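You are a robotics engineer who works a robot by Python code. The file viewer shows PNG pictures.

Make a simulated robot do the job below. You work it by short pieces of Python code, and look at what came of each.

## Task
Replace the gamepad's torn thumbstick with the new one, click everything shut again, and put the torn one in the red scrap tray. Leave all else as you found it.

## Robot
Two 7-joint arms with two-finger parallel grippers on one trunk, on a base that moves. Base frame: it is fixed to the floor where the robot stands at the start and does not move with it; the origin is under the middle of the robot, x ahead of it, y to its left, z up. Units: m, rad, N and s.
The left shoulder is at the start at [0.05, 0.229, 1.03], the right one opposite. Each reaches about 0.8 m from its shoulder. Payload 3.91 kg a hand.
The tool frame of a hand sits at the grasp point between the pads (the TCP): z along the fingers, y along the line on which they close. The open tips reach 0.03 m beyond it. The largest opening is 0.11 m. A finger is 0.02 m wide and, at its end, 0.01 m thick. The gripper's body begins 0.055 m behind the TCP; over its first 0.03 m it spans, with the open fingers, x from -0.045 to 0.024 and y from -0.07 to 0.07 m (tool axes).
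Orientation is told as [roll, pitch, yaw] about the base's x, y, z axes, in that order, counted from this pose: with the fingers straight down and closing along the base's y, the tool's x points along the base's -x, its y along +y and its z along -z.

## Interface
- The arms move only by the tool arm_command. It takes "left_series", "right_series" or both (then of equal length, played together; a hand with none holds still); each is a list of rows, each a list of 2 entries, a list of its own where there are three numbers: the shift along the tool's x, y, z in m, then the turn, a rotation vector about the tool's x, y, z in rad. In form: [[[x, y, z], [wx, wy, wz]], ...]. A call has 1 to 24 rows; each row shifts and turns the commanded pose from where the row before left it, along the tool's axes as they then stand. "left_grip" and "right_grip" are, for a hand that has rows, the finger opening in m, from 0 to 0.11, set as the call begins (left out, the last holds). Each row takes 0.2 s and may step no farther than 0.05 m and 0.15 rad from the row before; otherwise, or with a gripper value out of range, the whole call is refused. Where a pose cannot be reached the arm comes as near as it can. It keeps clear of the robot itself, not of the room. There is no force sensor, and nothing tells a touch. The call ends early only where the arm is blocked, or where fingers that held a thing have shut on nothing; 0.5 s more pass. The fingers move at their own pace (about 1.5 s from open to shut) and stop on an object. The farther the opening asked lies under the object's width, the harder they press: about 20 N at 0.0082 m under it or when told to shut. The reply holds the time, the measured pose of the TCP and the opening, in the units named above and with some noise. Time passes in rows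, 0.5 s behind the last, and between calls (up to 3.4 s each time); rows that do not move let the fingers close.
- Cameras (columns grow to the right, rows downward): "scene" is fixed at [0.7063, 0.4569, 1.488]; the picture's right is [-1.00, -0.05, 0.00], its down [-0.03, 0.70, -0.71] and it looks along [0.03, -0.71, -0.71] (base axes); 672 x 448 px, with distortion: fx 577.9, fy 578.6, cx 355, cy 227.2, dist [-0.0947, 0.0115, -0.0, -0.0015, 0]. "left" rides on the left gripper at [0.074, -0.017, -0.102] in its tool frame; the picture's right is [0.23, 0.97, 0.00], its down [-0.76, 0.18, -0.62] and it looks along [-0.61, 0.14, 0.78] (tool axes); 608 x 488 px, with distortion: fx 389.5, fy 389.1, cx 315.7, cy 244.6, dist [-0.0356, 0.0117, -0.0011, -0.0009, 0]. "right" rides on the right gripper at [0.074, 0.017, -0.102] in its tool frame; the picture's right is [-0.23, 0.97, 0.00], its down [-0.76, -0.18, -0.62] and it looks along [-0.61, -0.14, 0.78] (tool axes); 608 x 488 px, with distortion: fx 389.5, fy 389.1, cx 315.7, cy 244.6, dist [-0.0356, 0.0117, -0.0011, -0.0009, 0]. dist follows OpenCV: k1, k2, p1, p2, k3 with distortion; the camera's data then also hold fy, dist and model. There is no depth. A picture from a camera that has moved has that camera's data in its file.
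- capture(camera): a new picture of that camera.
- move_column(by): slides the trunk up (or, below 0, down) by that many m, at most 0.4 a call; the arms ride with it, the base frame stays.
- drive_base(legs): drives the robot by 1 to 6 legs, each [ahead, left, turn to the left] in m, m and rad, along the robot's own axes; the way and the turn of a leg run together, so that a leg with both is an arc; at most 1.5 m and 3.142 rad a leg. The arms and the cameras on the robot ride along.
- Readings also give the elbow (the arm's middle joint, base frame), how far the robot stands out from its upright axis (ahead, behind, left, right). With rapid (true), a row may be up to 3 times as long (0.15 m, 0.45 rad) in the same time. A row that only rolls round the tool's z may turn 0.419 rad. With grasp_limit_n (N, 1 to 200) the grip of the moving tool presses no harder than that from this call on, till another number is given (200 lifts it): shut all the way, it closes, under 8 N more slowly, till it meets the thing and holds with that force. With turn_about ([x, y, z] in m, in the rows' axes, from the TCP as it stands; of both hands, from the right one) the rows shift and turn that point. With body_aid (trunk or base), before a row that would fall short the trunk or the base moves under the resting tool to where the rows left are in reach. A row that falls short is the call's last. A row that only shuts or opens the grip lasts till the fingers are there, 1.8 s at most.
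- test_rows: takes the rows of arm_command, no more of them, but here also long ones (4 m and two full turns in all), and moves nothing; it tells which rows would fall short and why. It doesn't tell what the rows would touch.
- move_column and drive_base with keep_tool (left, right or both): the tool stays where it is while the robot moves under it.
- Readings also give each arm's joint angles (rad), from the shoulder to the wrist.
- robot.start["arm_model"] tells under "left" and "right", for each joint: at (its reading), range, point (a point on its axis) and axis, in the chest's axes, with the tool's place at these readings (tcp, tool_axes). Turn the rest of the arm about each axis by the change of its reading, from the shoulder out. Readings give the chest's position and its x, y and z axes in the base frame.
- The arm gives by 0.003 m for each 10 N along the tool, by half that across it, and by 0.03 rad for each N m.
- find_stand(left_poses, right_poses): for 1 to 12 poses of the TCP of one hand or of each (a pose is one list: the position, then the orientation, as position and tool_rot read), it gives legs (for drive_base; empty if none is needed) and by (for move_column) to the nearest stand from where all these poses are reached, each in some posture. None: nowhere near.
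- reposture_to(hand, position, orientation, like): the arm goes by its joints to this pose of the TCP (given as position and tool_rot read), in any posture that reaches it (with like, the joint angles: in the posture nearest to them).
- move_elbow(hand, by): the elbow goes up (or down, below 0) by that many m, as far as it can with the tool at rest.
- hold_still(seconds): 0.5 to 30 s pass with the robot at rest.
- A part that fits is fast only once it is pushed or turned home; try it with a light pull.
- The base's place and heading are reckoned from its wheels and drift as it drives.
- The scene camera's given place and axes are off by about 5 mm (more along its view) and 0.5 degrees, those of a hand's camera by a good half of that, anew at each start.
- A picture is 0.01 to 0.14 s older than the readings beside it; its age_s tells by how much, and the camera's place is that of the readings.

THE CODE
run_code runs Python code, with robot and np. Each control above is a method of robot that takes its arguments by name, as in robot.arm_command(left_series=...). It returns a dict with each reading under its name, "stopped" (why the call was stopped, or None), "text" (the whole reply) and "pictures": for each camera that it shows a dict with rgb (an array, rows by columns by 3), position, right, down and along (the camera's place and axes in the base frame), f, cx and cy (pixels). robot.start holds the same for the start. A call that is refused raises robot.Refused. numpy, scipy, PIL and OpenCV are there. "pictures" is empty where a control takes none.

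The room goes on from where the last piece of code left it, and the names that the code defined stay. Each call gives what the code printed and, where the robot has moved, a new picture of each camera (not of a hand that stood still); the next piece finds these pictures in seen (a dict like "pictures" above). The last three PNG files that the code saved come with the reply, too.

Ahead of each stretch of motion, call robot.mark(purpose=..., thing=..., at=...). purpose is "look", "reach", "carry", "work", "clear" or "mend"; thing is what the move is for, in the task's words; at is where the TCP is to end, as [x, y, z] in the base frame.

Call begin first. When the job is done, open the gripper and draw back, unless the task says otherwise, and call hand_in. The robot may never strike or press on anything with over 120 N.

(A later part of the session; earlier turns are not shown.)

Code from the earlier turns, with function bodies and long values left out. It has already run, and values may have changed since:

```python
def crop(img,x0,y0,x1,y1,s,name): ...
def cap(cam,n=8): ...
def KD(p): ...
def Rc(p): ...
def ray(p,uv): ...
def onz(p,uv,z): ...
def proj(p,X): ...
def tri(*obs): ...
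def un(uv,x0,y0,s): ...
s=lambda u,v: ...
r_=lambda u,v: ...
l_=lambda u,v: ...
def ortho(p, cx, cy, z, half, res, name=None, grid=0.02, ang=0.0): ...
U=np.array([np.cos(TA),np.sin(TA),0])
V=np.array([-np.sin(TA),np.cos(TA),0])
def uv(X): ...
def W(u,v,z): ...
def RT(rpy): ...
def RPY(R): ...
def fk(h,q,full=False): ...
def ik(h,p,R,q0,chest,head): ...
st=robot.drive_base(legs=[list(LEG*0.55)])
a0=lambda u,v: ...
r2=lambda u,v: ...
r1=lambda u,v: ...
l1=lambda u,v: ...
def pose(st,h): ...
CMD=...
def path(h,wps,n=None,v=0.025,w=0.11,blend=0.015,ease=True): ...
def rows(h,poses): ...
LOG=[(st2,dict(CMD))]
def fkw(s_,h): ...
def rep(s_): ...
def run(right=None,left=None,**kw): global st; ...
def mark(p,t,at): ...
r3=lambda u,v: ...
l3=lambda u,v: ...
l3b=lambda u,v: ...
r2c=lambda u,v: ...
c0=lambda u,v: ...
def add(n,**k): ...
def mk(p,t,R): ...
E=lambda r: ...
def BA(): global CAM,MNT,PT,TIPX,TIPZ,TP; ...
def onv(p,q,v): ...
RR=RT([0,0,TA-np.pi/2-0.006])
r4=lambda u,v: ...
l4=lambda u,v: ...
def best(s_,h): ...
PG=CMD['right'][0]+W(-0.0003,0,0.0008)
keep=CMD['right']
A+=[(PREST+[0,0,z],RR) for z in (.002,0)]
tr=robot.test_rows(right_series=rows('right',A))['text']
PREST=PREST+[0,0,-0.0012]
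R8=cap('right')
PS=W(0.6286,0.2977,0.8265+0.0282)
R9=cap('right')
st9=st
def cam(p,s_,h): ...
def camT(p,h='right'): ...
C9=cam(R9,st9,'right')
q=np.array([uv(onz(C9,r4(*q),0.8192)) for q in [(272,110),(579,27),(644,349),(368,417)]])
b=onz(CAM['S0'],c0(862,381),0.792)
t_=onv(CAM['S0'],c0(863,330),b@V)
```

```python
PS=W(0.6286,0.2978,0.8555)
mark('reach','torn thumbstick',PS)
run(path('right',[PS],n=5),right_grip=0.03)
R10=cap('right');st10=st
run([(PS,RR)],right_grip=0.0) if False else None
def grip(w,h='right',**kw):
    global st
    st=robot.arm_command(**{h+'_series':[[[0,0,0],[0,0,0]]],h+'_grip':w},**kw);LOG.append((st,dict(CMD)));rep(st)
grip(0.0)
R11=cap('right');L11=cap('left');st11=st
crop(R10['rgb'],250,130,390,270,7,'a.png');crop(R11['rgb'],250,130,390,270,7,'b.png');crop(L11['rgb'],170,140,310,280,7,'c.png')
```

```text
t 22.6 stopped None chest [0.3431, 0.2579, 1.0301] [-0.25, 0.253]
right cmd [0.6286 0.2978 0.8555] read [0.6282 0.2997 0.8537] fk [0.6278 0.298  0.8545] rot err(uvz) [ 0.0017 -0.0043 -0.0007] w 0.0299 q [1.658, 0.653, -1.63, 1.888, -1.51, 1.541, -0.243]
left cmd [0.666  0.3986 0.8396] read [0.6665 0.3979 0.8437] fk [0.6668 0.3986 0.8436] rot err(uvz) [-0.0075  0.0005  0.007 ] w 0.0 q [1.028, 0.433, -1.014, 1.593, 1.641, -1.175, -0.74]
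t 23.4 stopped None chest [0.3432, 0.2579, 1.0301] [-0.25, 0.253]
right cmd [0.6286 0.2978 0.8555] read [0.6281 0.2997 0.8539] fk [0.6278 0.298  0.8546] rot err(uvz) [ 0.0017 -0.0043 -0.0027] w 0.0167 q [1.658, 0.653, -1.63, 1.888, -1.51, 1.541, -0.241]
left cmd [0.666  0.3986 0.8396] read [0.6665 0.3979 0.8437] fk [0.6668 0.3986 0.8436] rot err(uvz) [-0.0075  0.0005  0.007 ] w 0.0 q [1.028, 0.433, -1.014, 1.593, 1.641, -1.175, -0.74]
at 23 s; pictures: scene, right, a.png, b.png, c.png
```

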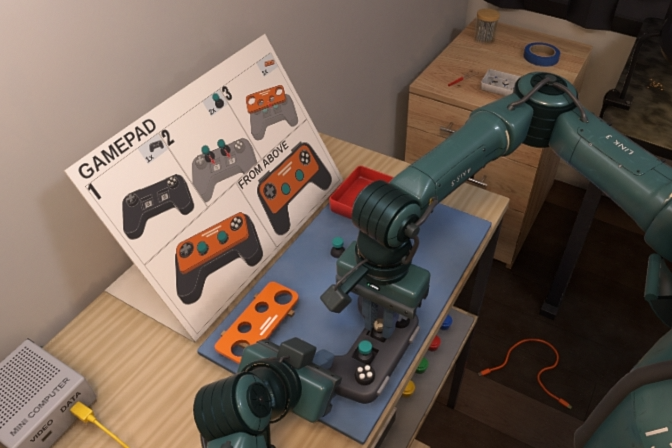

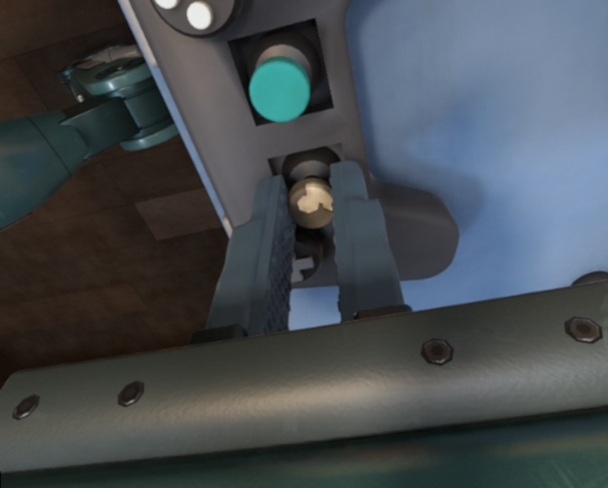

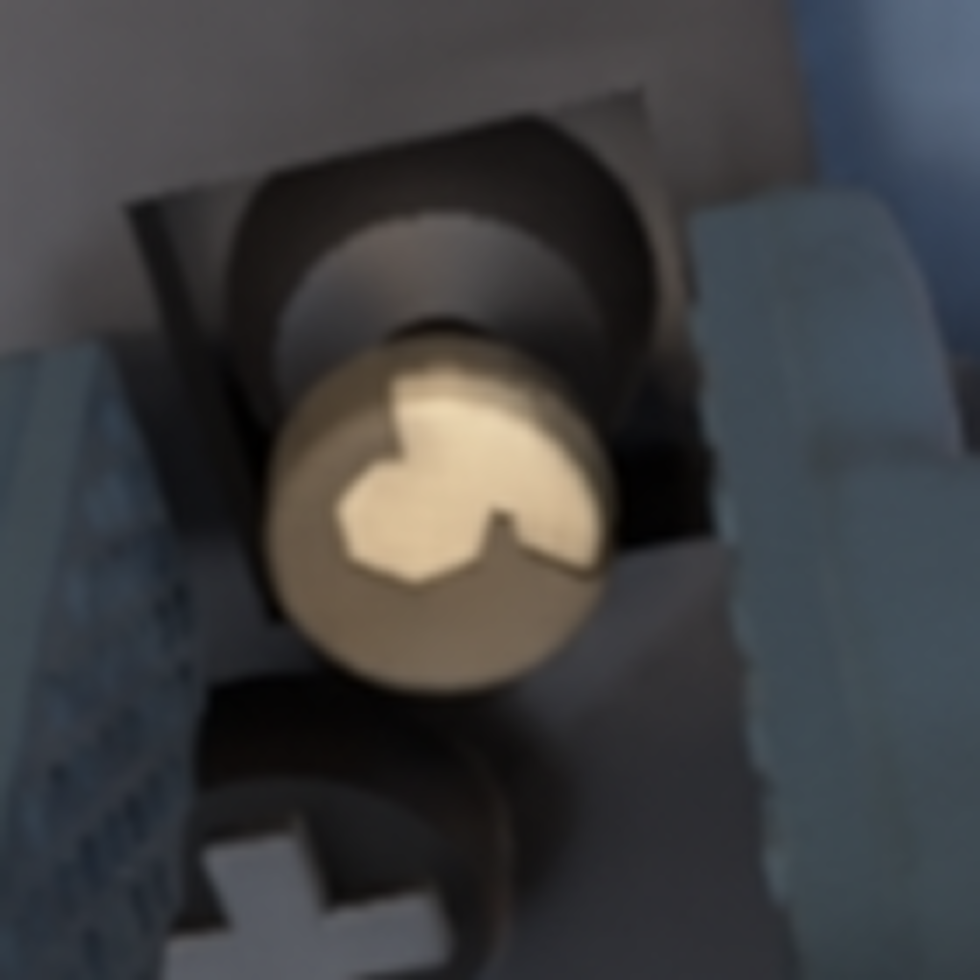

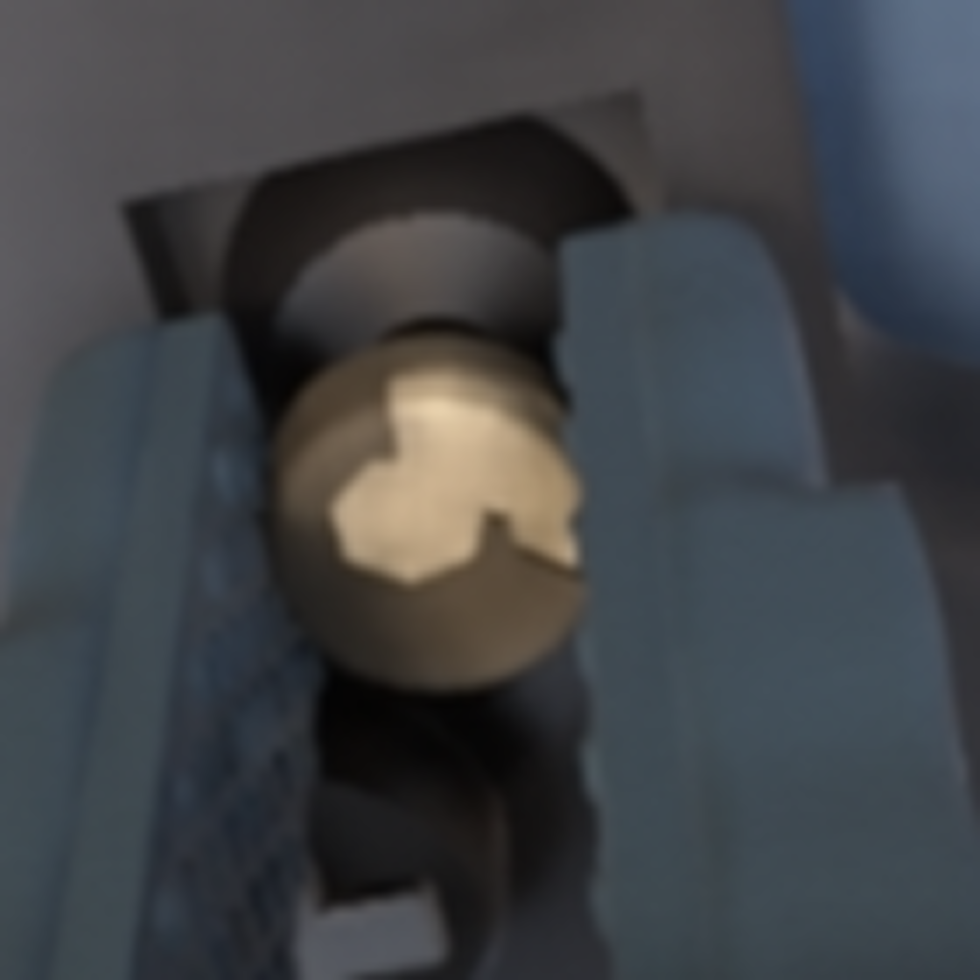

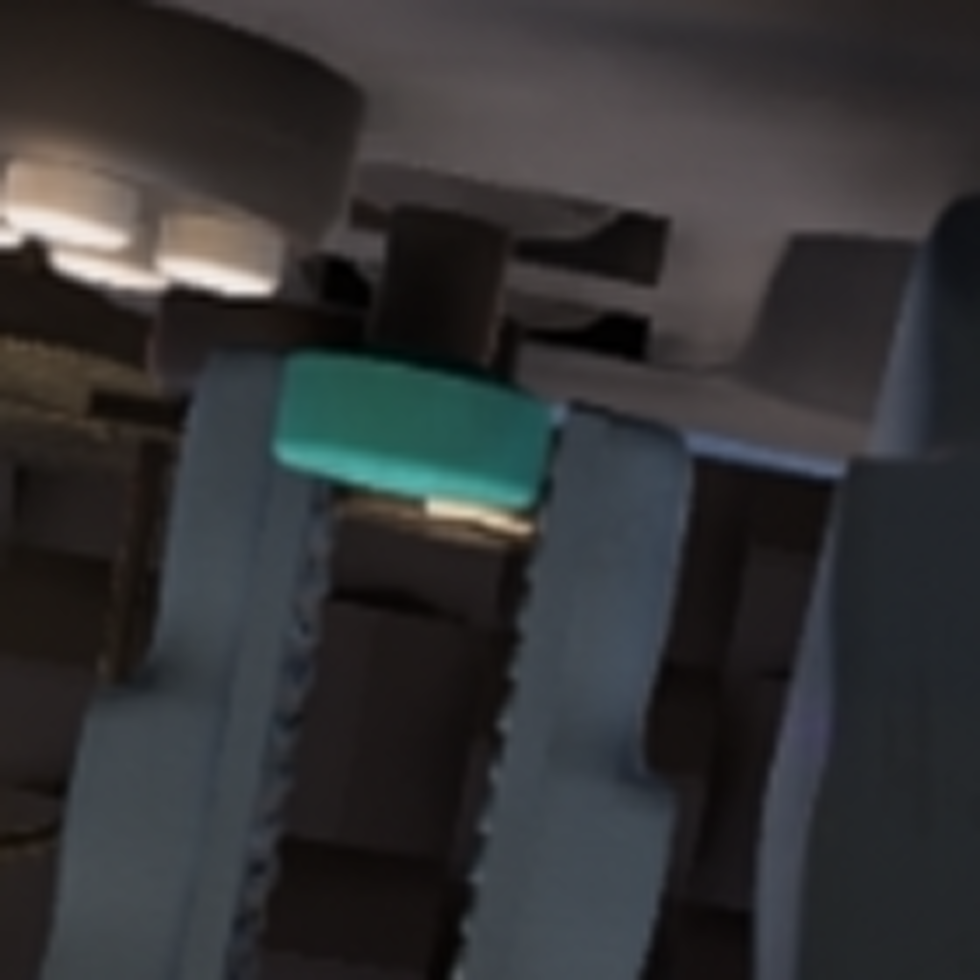

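```python
mark('work','torn thumbstick',PS+[0,0,.011])
run([(PS+[0,0,z],RR) for z in np.linspace(.0018,.011,6)])
R12=cap('right');L12=cap('left');S12=cap('scene');st12=st
crop(R12['rgb'],250,130,390,270,7,'a.png');crop(L12['rgb'],170,140,310,280,7,'b.png')
```

```text
t 25.1 stopped None chest [0.3431, 0.2579, 1.0301] [-0.25, 0.253]
right cmd [0.6286 0.2978 0.8665] read [0.6298 0.2977 0.8656] fk [0.6275 0.2985 0.865 ] rot err(uvz) [ 0.0017 -0.0028 -0.001 ] w 0.0167 q [1.674, 0.651, -1.616, 1.885, -1.489, 1.56, -0.243]
left cmd [0.666  0.3986 0.8396] read [0.6665 0.3979 0.8437] fk [0.6668 0.3985 0.8436] rot err(uvz) [-0.0075  0.0004  0.007 ] w 0.0 q [1.028, 0.433, -1.014, 1.593, 1.641, -1.175, -0.74]
at 25 s; pictures: scene, right, a.png, b.png
```

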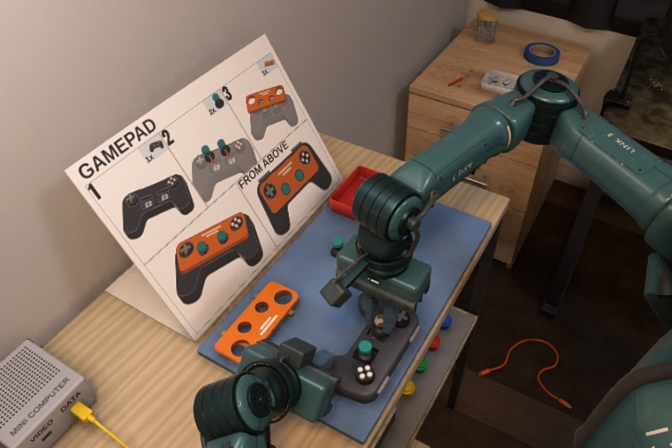

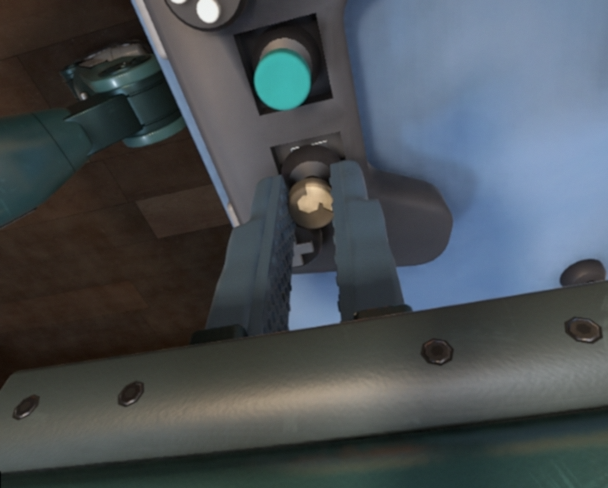

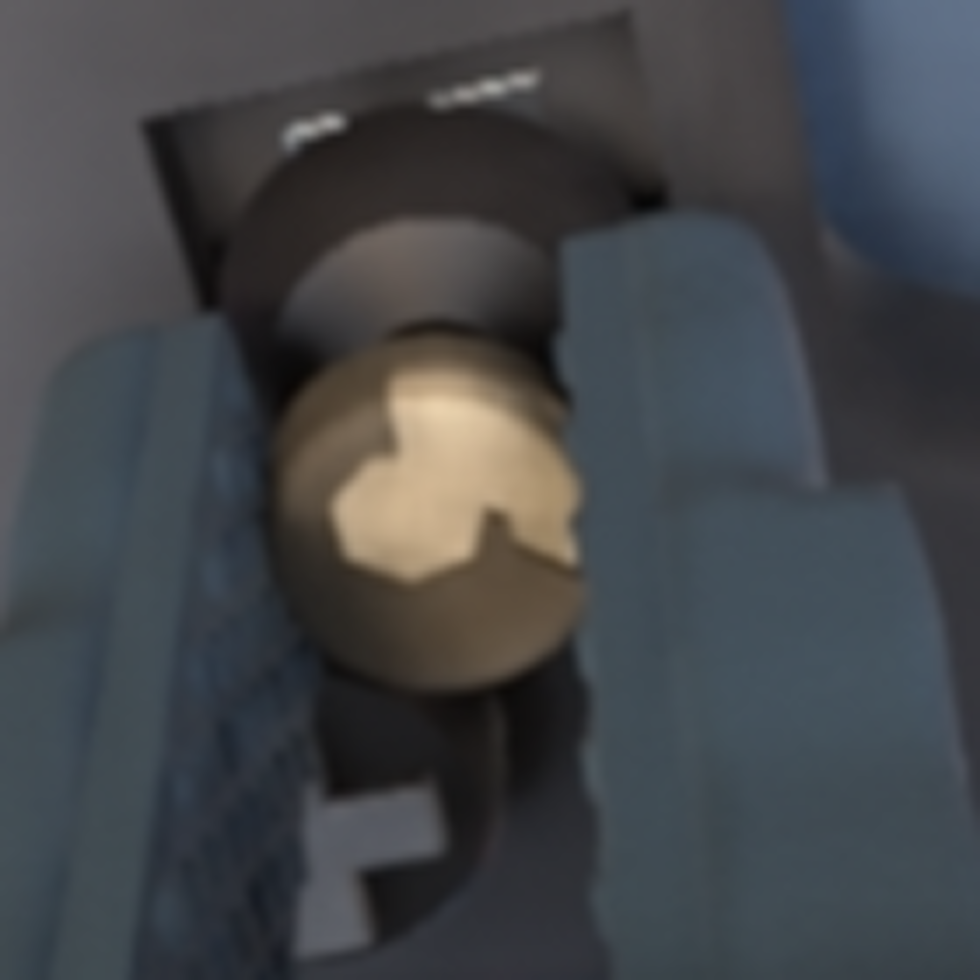

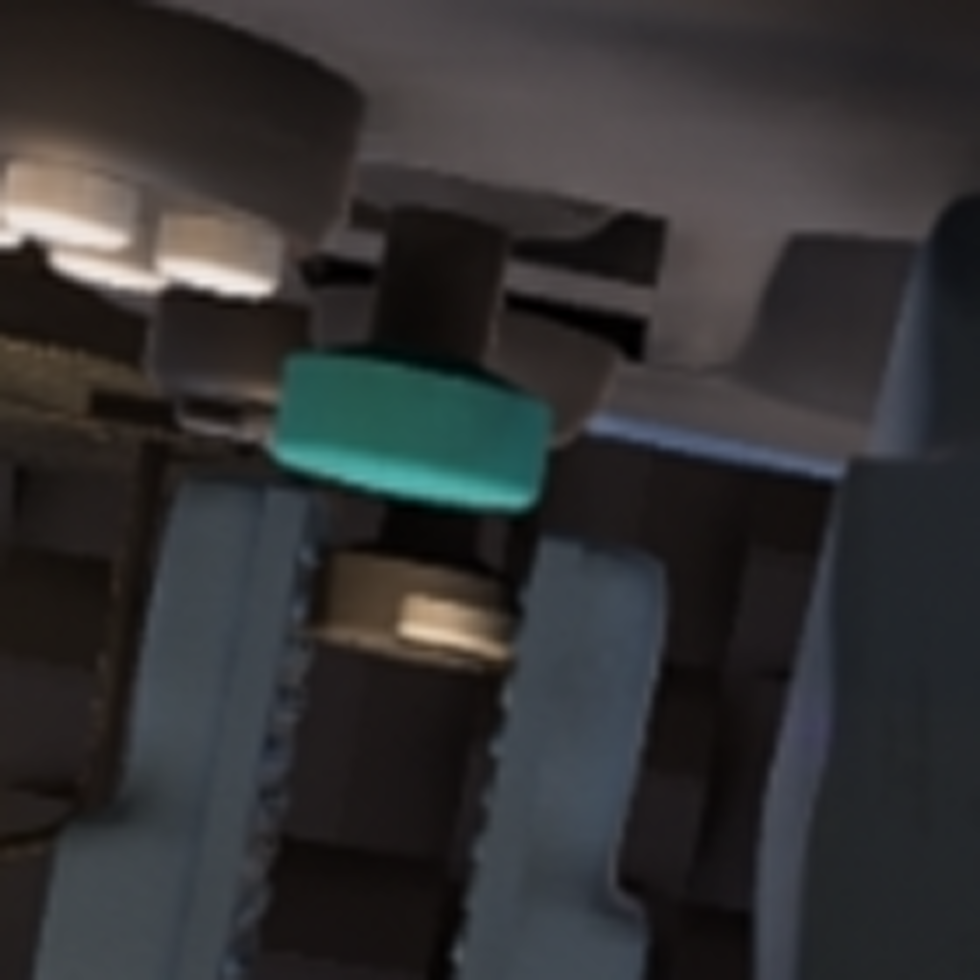

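```python
PTRAY=W(0.788,0.048,0.8415)
A=[(PS+[0,0,.018],RR)]
keep=CMD['right'];CMD['right']=A[-1]
A+=path('right',[PS+[0,0,.042],PTRAY+W(-.01,.015,.048),PTRAY+[0,0,.03],PTRAY+[0,0,.003]],n=15)+[(PTRAY,RR)]
CMD['right']=keep
tr=robot.test_rows(right_series=rows('right',A))['text'];print(tr)
if 'every row' in tr:
    mark('carry','torn thumbstick',PTRAY)
    run(A)
    R13=cap('right');L13=cap('left');S13=cap('scene');st13=st
    crop(S13['rgb'],340,290,420,370,12,'a.png');crop(R13['rgb'],170,0,470,330,3,'b.png')
```

```text
every row is in reach
t 28.7 stopped None chest [0.3429, 0.2581, 1.0298] [-0.25, 0.253]
right cmd [0.788  0.048  0.8415] read [0.787  0.0485 0.8429] fk [0.7869 0.0478 0.8415] rot err(uvz) [ 0.0018 -0.0043 -0.0014] w 0.0167 q [1.597, 0.857, -1.614, 1.131, -1.545, 1.553, -1.201]
left cmd [0.666  0.3986 0.8396] read [0.6663 0.3979 0.8437] fk [0.6671 0.3985 0.8445] rot err(uvz) [-0.0074 -0.0016  0.007 ] w 0.0 q [1.03, 0.433, -1.014, 1.593, 1.641, -1.175, -0.74]
at 29 s; pictures: scene, right, a.png, b.png
```

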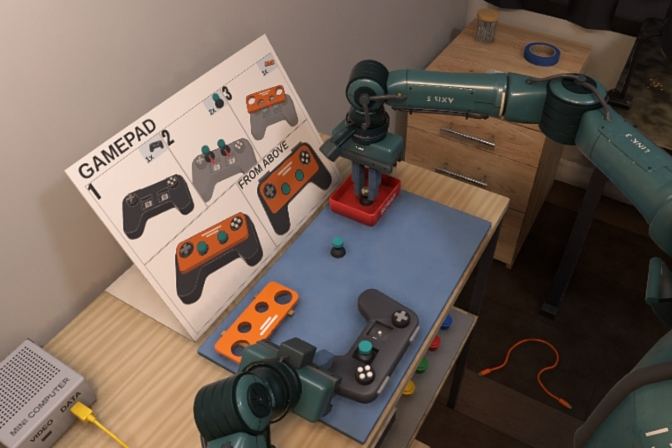

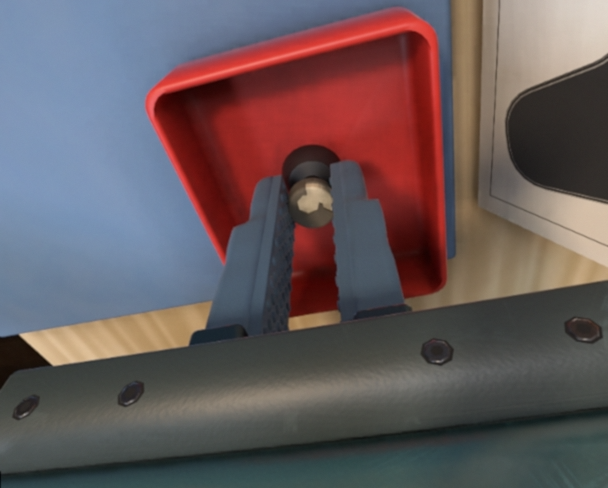

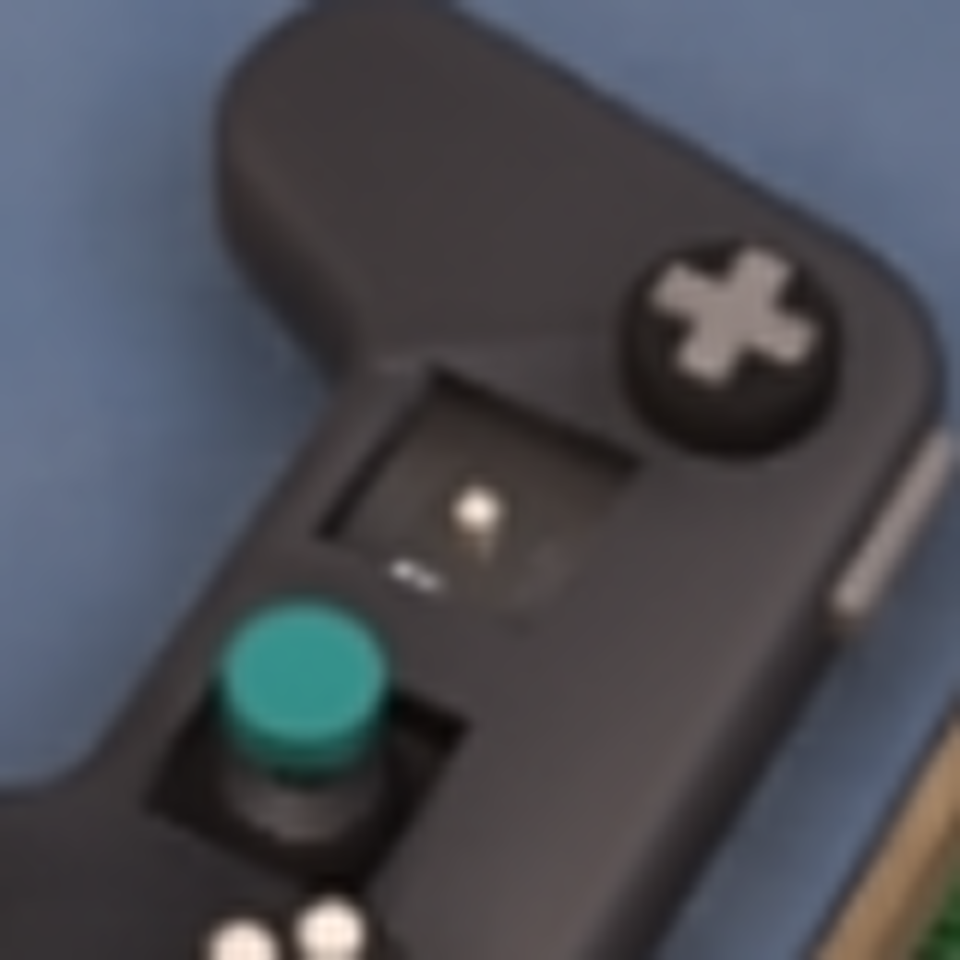

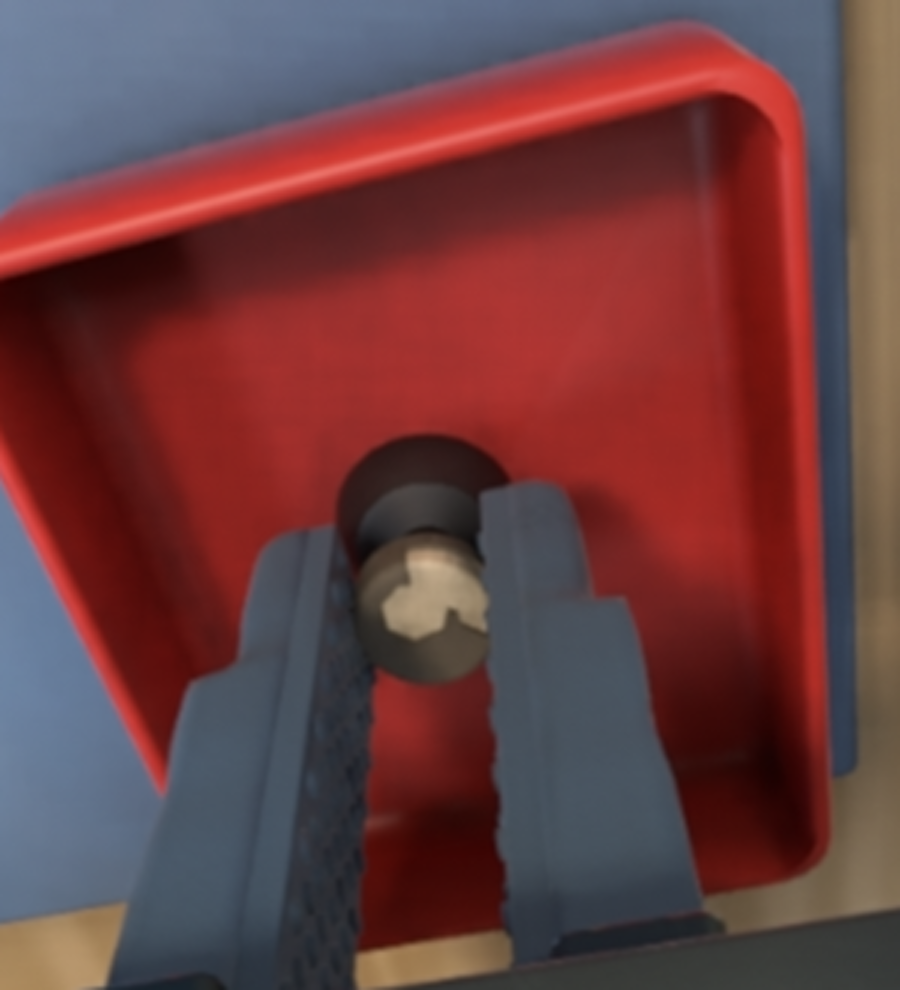

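```python
mark('clear','torn thumbstick',PTRAY)
grip(0.032)
R14=cap('right',3)
PN=W(0.7692,0.1770,0.8380)
mark('reach','new thumbstick',PN+[0,0,.017])
run(path('right',[PTRAY+[0,0,.032],PN+W(0,-.005,.036),PN+[0,0,.017]],n=11))
R15=cap('right');L15=cap('left');st15=st
crop(R15['rgb'],250,110,390,250,7,'a.png');crop(R14['rgb'],250,130,390,270,5,'b.png');crop(L15['rgb'],340,170,470,300,7,'c.png')
```

```text
t 29.5 stopped None chest [0.3432, 0.2579, 1.0297] [-0.25, 0.253]
right cmd [0.788  0.048  0.8415] read [0.7866 0.0495 0.841 ] fk [0.7862 0.0479 0.8399] rot err(uvz) [ 0.0004 -0.0039 -0.0004] w 0.0318 q [1.595, 0.859, -1.616, 1.136, -1.546, 1.55, -1.199]
left cmd [0.666  0.3986 0.8396] read [0.6665 0.3979 0.8437] fk [0.6664 0.3981 0.8449] rot err(uvz) [-0.0084 -0.0019  0.0051] w 0.0 q [1.03, 0.433, -1.014, 1.595, 1.642, -1.175, -0.74]
t 32.1 stopped None chest [0.3432, 0.2579, 1.0298] [-0.25, 0.253]
right cmd [0.7692 0.177  0.855 ] read [0.7687 0.1787 0.8533] fk [0.7687 0.1772 0.8543] rot err(uvz) [ 0.0015 -0.006  -0.0018] w 0.0318 q [1.627, 0.705, -1.618, 1.321, -1.529, 1.566, -0.859]
left cmd [0.666  0.3986 0.8396] read [0.6664 0.398  0.8437] fk [0.6666 0.3981 0.8442] rot err(uvz) [-0.0077  0.0005  0.0063] w 0.0 q [1.04, 0.438, -1.03, 1.593, 1.653, -1.164, -0.74]
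at 32 s; pictures: scene, right, a.png, b.png, c.png
```

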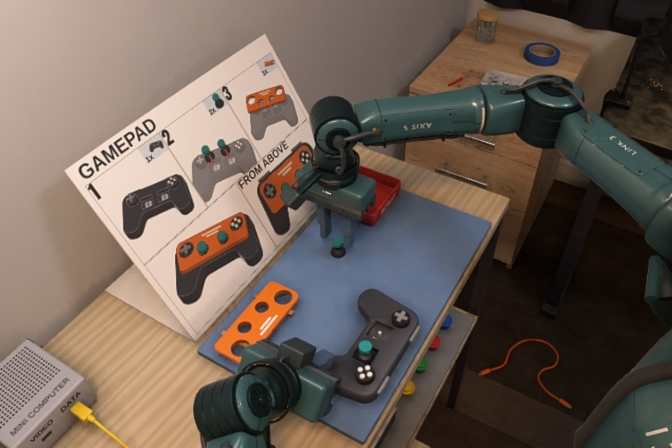

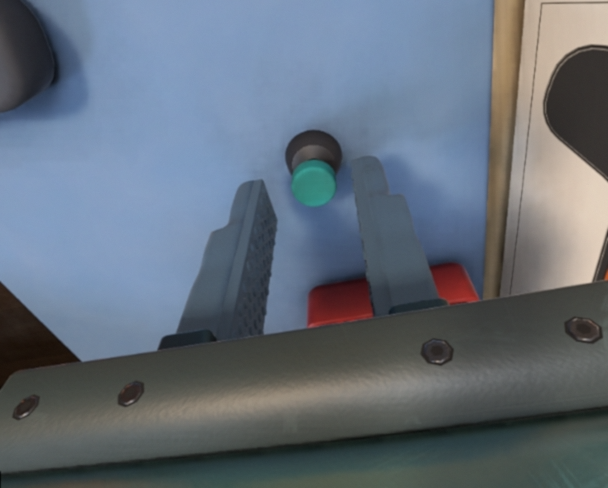

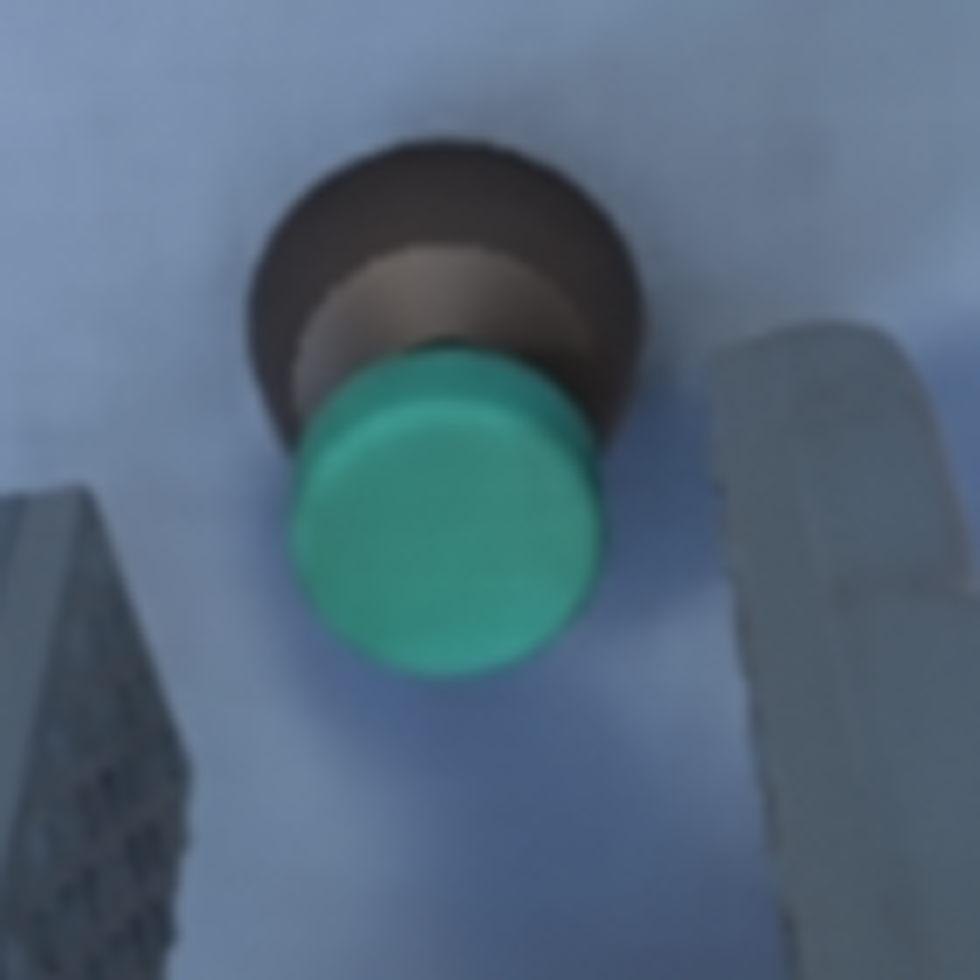

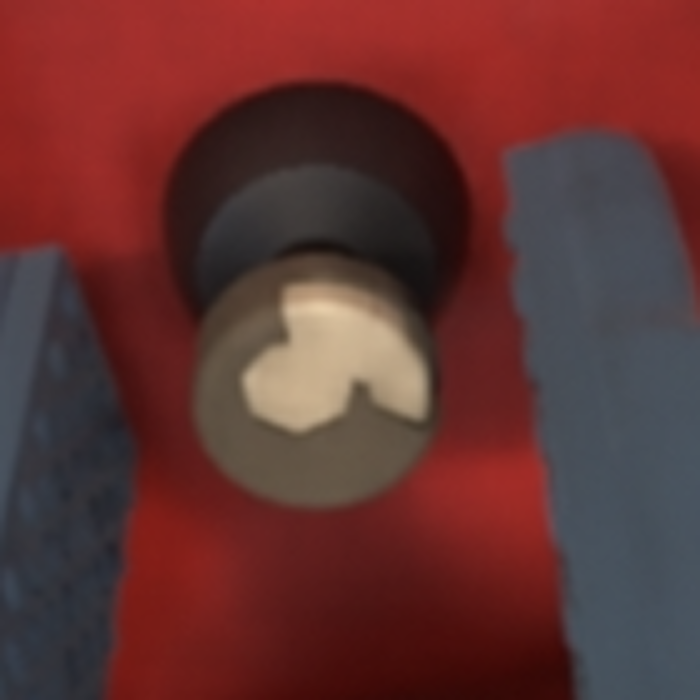

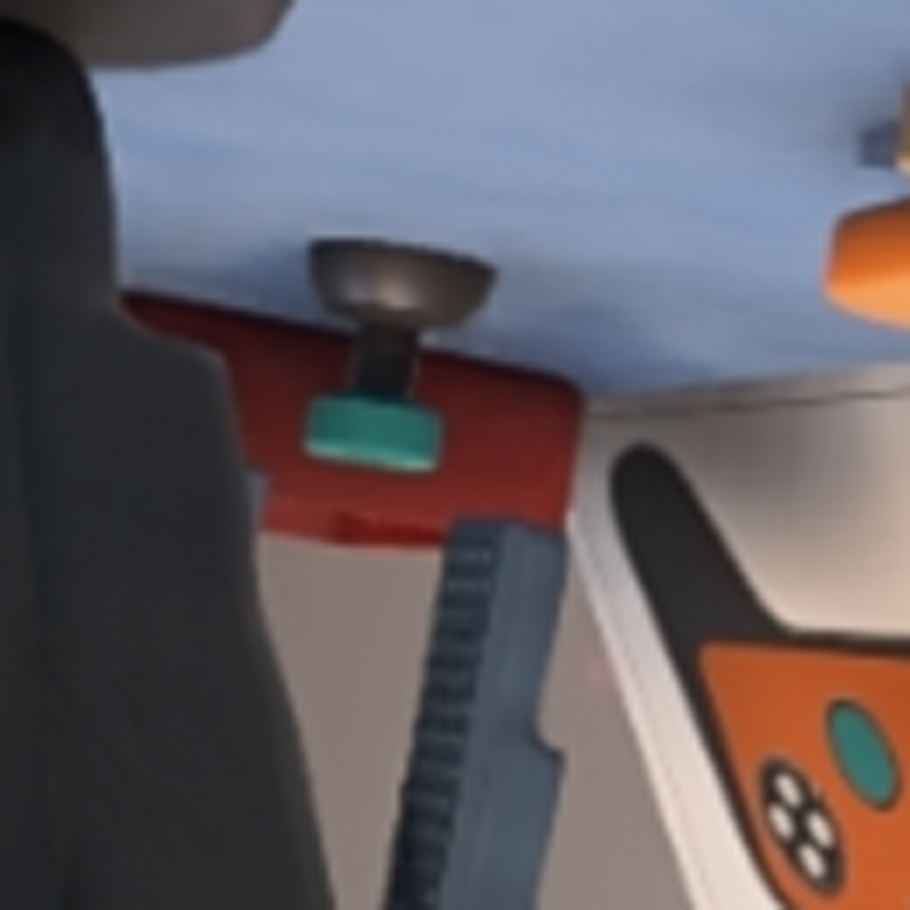

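```python
CT=camT(R15)
z7=lambda u,v: un((u,v),250,130,7)
print('torn in hand',onz(CT,z7(437,541),0.8546-0.836).round(4),'open',onz(CT,z7(441,541),0.8546-0.836).round(4))
print('new',onz(CT,un((448,540),250,110,7),0.8543-0.8191).round(4), uv(onz(cam(R15,st15,'right'),un((448,540),250,110,7),0.8191)),uv(best(st15,'right')[0]))
print('torn world',uv(onz(cam(R11,st11,'right'),z7(437,541),0.836)),uv(best(st11,'right')[0]))
```

```text
torn in hand [-0.0007 -0.0002  0.0186] open [-0.0007  0.      0.0186]
new [-0.0021  0.0001  0.0352] [0.7696 0.1763 0.8191] [0.7693 0.1782 0.8542]
torn world [0.6284 0.2983 0.836 ] [0.6284 0.299  0.8546]
at 32 s; pictures: none, as the robot has not moved
```

```python
PN=W(0.7695,0.1756,0.8382)
mark('reach','new thumbstick',PN)
run(path('right',[PN],n=4))
grip(0.0)
R16=cap('right');L16=cap('left');st16=st
crop(R16['rgb'],250,130,390,270,7,'a.png');crop(R13['rgb'],250,130,390,270,7,'b.png');crop(L16['rgb'],340,170,470,300,7,'c.png')
```

```text
t 33.2 stopped None chest [0.3432, 0.2578, 1.0298] [-0.25, 0.253]
right cmd [0.7695 0.1756 0.8382] read [0.7695 0.1753 0.839 ] fk [0.7686 0.1752 0.8379] rot err(uvz) [ 0.0022 -0.0059 -0.0018] w 0.0318 q [1.599, 0.71, -1.625, 1.323, -1.543, 1.536, -0.862]
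left cmd [0.666  0.3986 0.8396] read [0.6664 0.398  0.8437] fk [0.6666 0.3981 0.8442] rot err(uvz) [-0.0077  0.0005  0.0063] w 0.0 q [1.04, 0.438, -1.03, 1.593, 1.653, -1.164, -0.74]
t 34.0 stopped None chest [0.3432, 0.2579, 1.0298] [-0.25, 0.253]
right cmd [0.7695 0.1756 0.8382] read [0.7691 0.1752 0.8394] fk [0.768  0.1749 0.8379] rot err(uvz) [ 0.0023 -0.0058 -0.0028] w 0.0168 q [1.599, 0.712, -1.625, 1.326, -1.543, 1.536, -0.86]
left cmd [0.666  0.3986 0.8396] read [0.6664 0.398  0.8437] fk [0.6666 0.398  0.8442] rot err(uvz) [-0.0077  0.0005  0.0063] w 0.0 q [1.04, 0.438, -1.03, 1.593, 1.653, -1.164, -0.74]
at 34 s; pictures: scene, right, a.png, b.png, c.png
```

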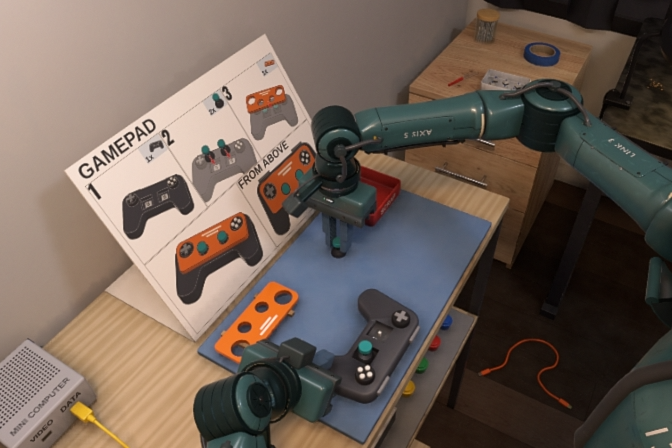

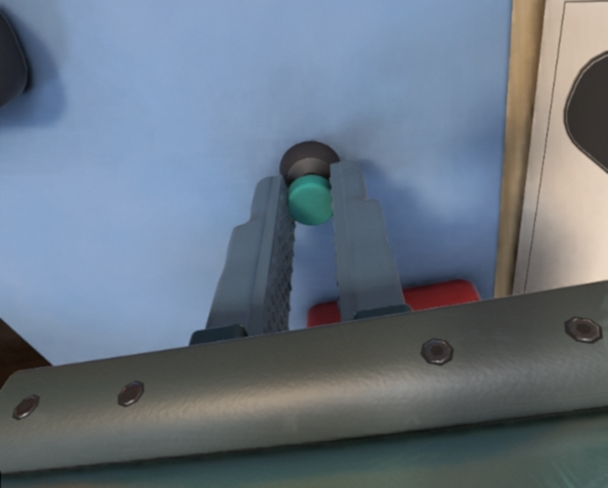

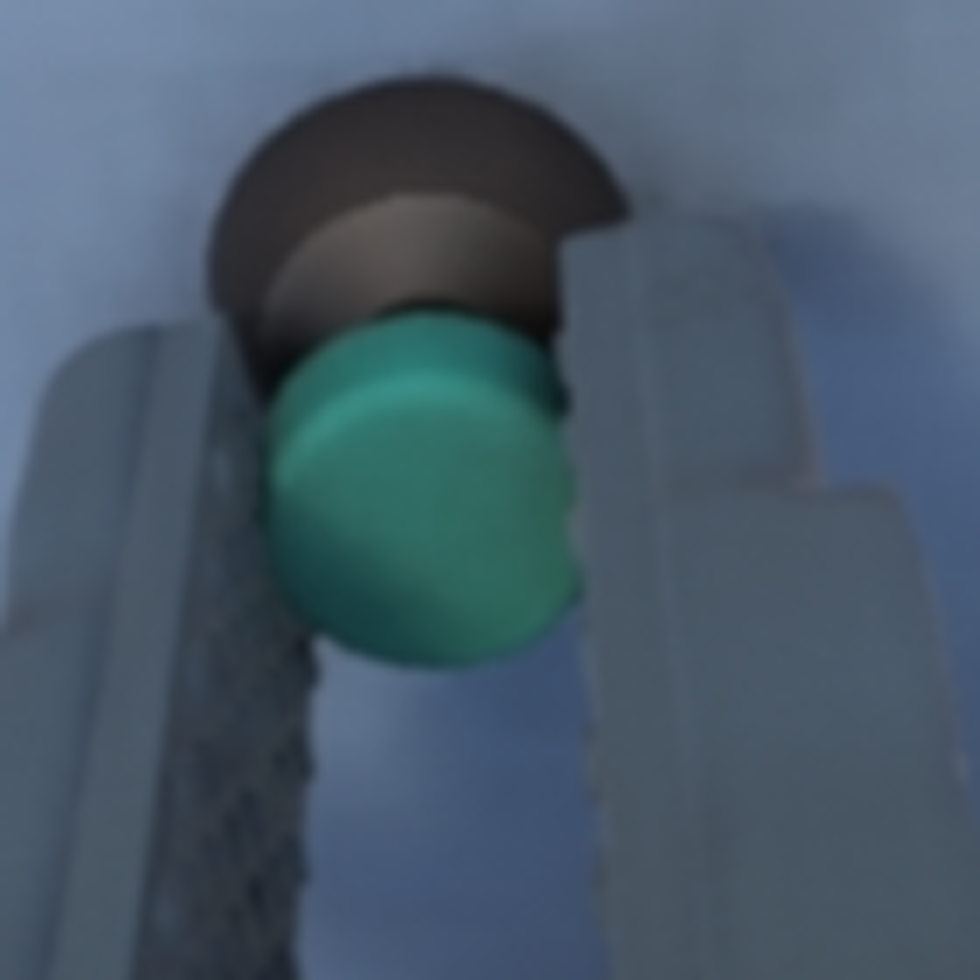

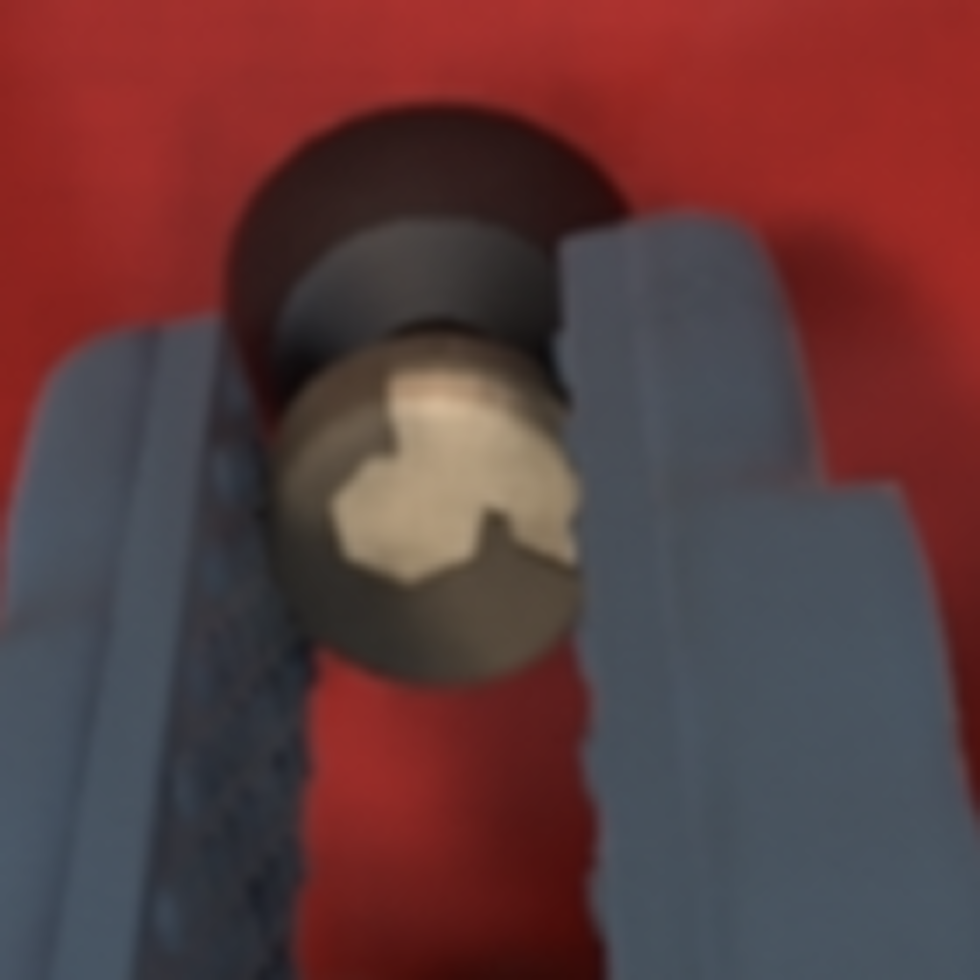

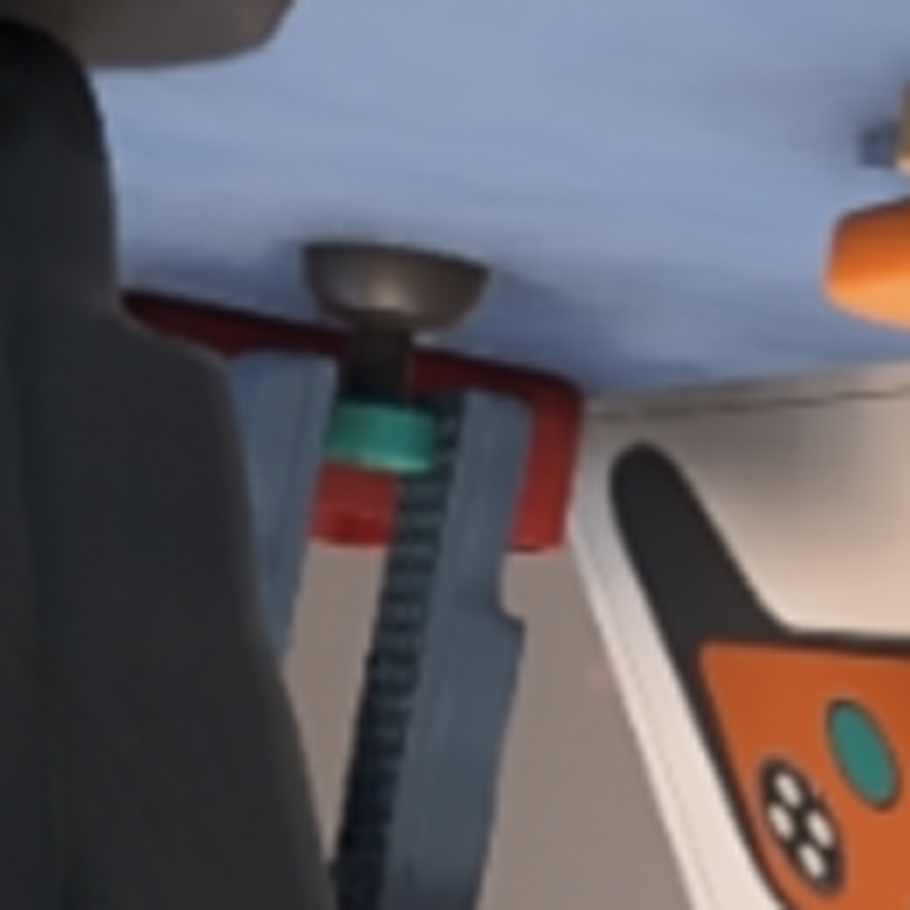

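```python
print('post',uv(onv(CAM['S0'],un((477,508),340,290,12),0.2982)))
PS2=PS+W(0.0002,-0.0014,0)
mark('carry','new thumbstick',PS2+[0,0,.013])
run(path('right',[PN+[0,0,.03],PN+W(-.03,.02,.052),PS2+W(.005,0,.038),PS2+[0,0,.024],PS2+[0,0,.015]],n=13)+[(PS2+[0,0,.013],RR)])
R17=cap('right');L17=cap('left');st17=st
crop(R17['rgb'],250,130,390,270,7,'a.png');crop(L17['rgb'],170,140,310,280,7,'b.png')
```

```text
post [0.6285 0.2982 0.8169]
t 37.1 stopped None chest [0.3432, 0.2579, 1.0295] [-0.25, 0.253]
right cmd [0.6288 0.2964 0.8685] read [0.6288 0.2959 0.8666] fk [0.6279 0.2963 0.8675] rot err(uvz) [ 0.0042  0.0013 -0.0019] w 0.0168 q [1.669, 0.658, -1.602, 1.883, -1.485, 1.571, -0.25]
left cmd [0.666  0.3986 0.8396] read [0.6664 0.398  0.8437] fk [0.6661 0.3977 0.8446] rot err(uvz) [-0.0081 -0.0005  0.0046] w 0.0 q [1.04, 0.438, -1.03, 1.595, 1.653, -1.164, -0.74]
at 37 s; pictures: scene, right, a.png, b.png
```

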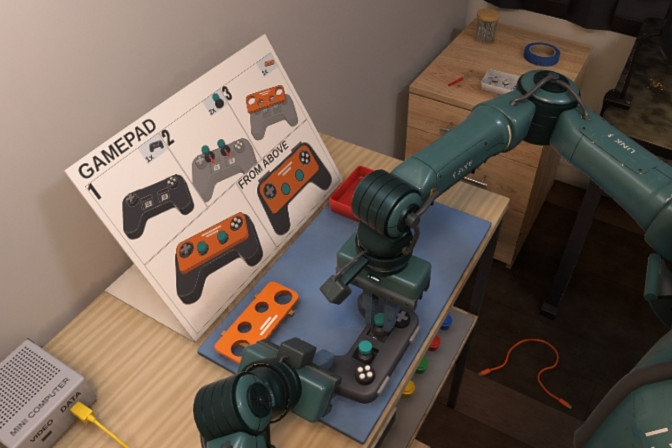

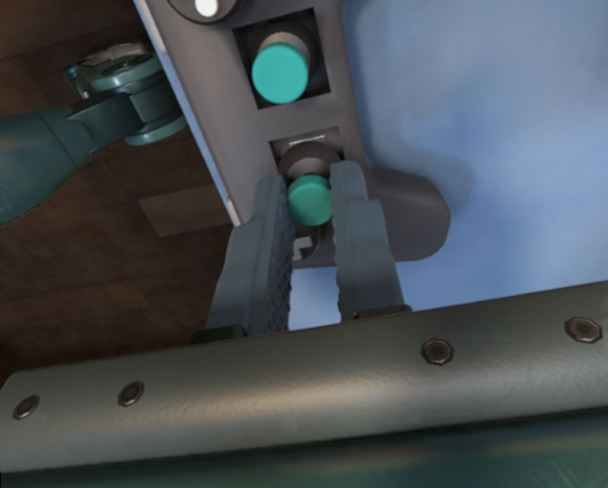

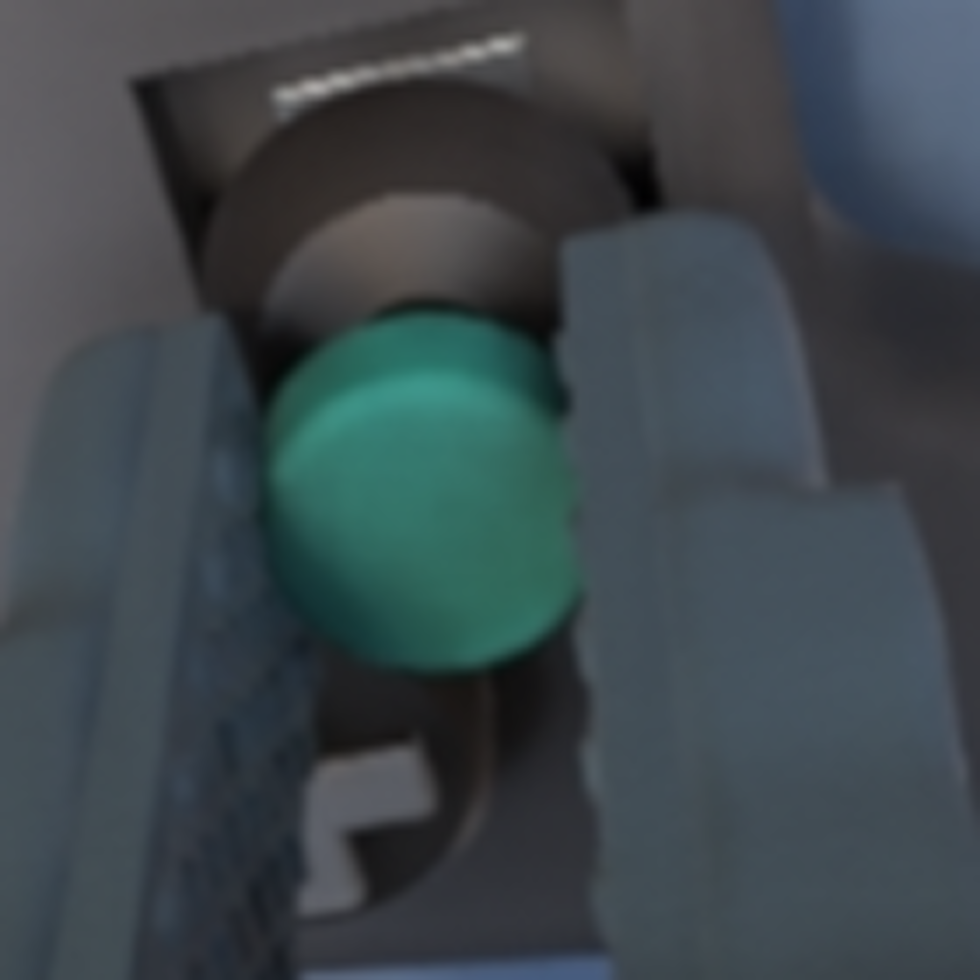

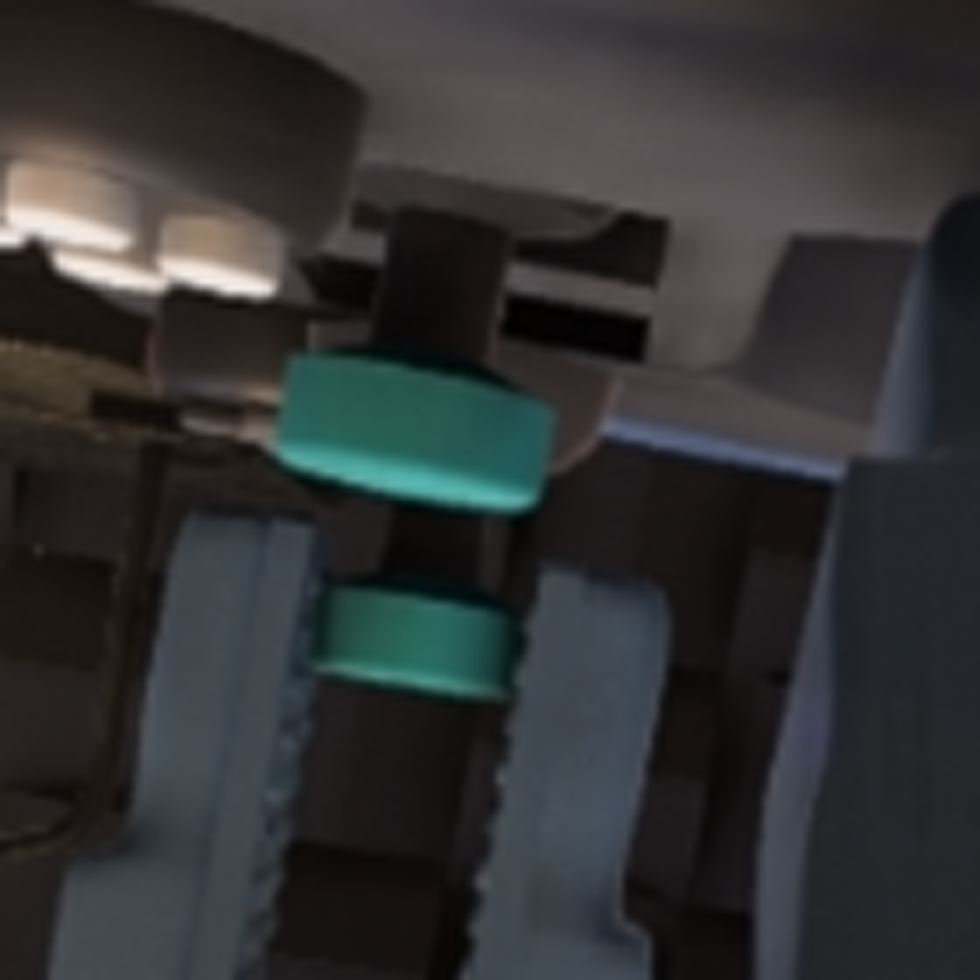

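```python
mark('work','new thumbstick',PS2)
run([(PS2+[0,0,z],RR) for z in (.010,.008,.006,.004,.002,0,-.0015,-.003,-.004)])
R18=cap('right');L18=cap('left');st18=st
crop(R18['rgb'],250,130,390,270,7,'a.png');crop(L18['rgb'],170,140,310,280,7,'b.png')
```

```text
t 39.0 stopped None chest [0.3428, 0.2581, 1.0296] [-0.25, 0.253]
right cmd [0.6288 0.2964 0.8515] read [0.6283 0.2968 0.8549] fk [0.6284 0.296  0.8551] rot err(uvz) [ 0.0046 -0.0036 -0.0035] w 0.0168 q [1.646, 0.66, -1.614, 1.888, -1.515, 1.55, -0.246]
left cmd [0.666  0.3986 0.8396] read [0.6662 0.398  0.8437] fk [0.6666 0.398  0.8442] rot err(uvz) [-0.0077  0.0005  0.0063] w 0.0 q [1.04, 0.438, -1.03, 1.593, 1.653, -1.164, -0.74]
at 39 s; pictures: scene, right, a.png, b.png
```

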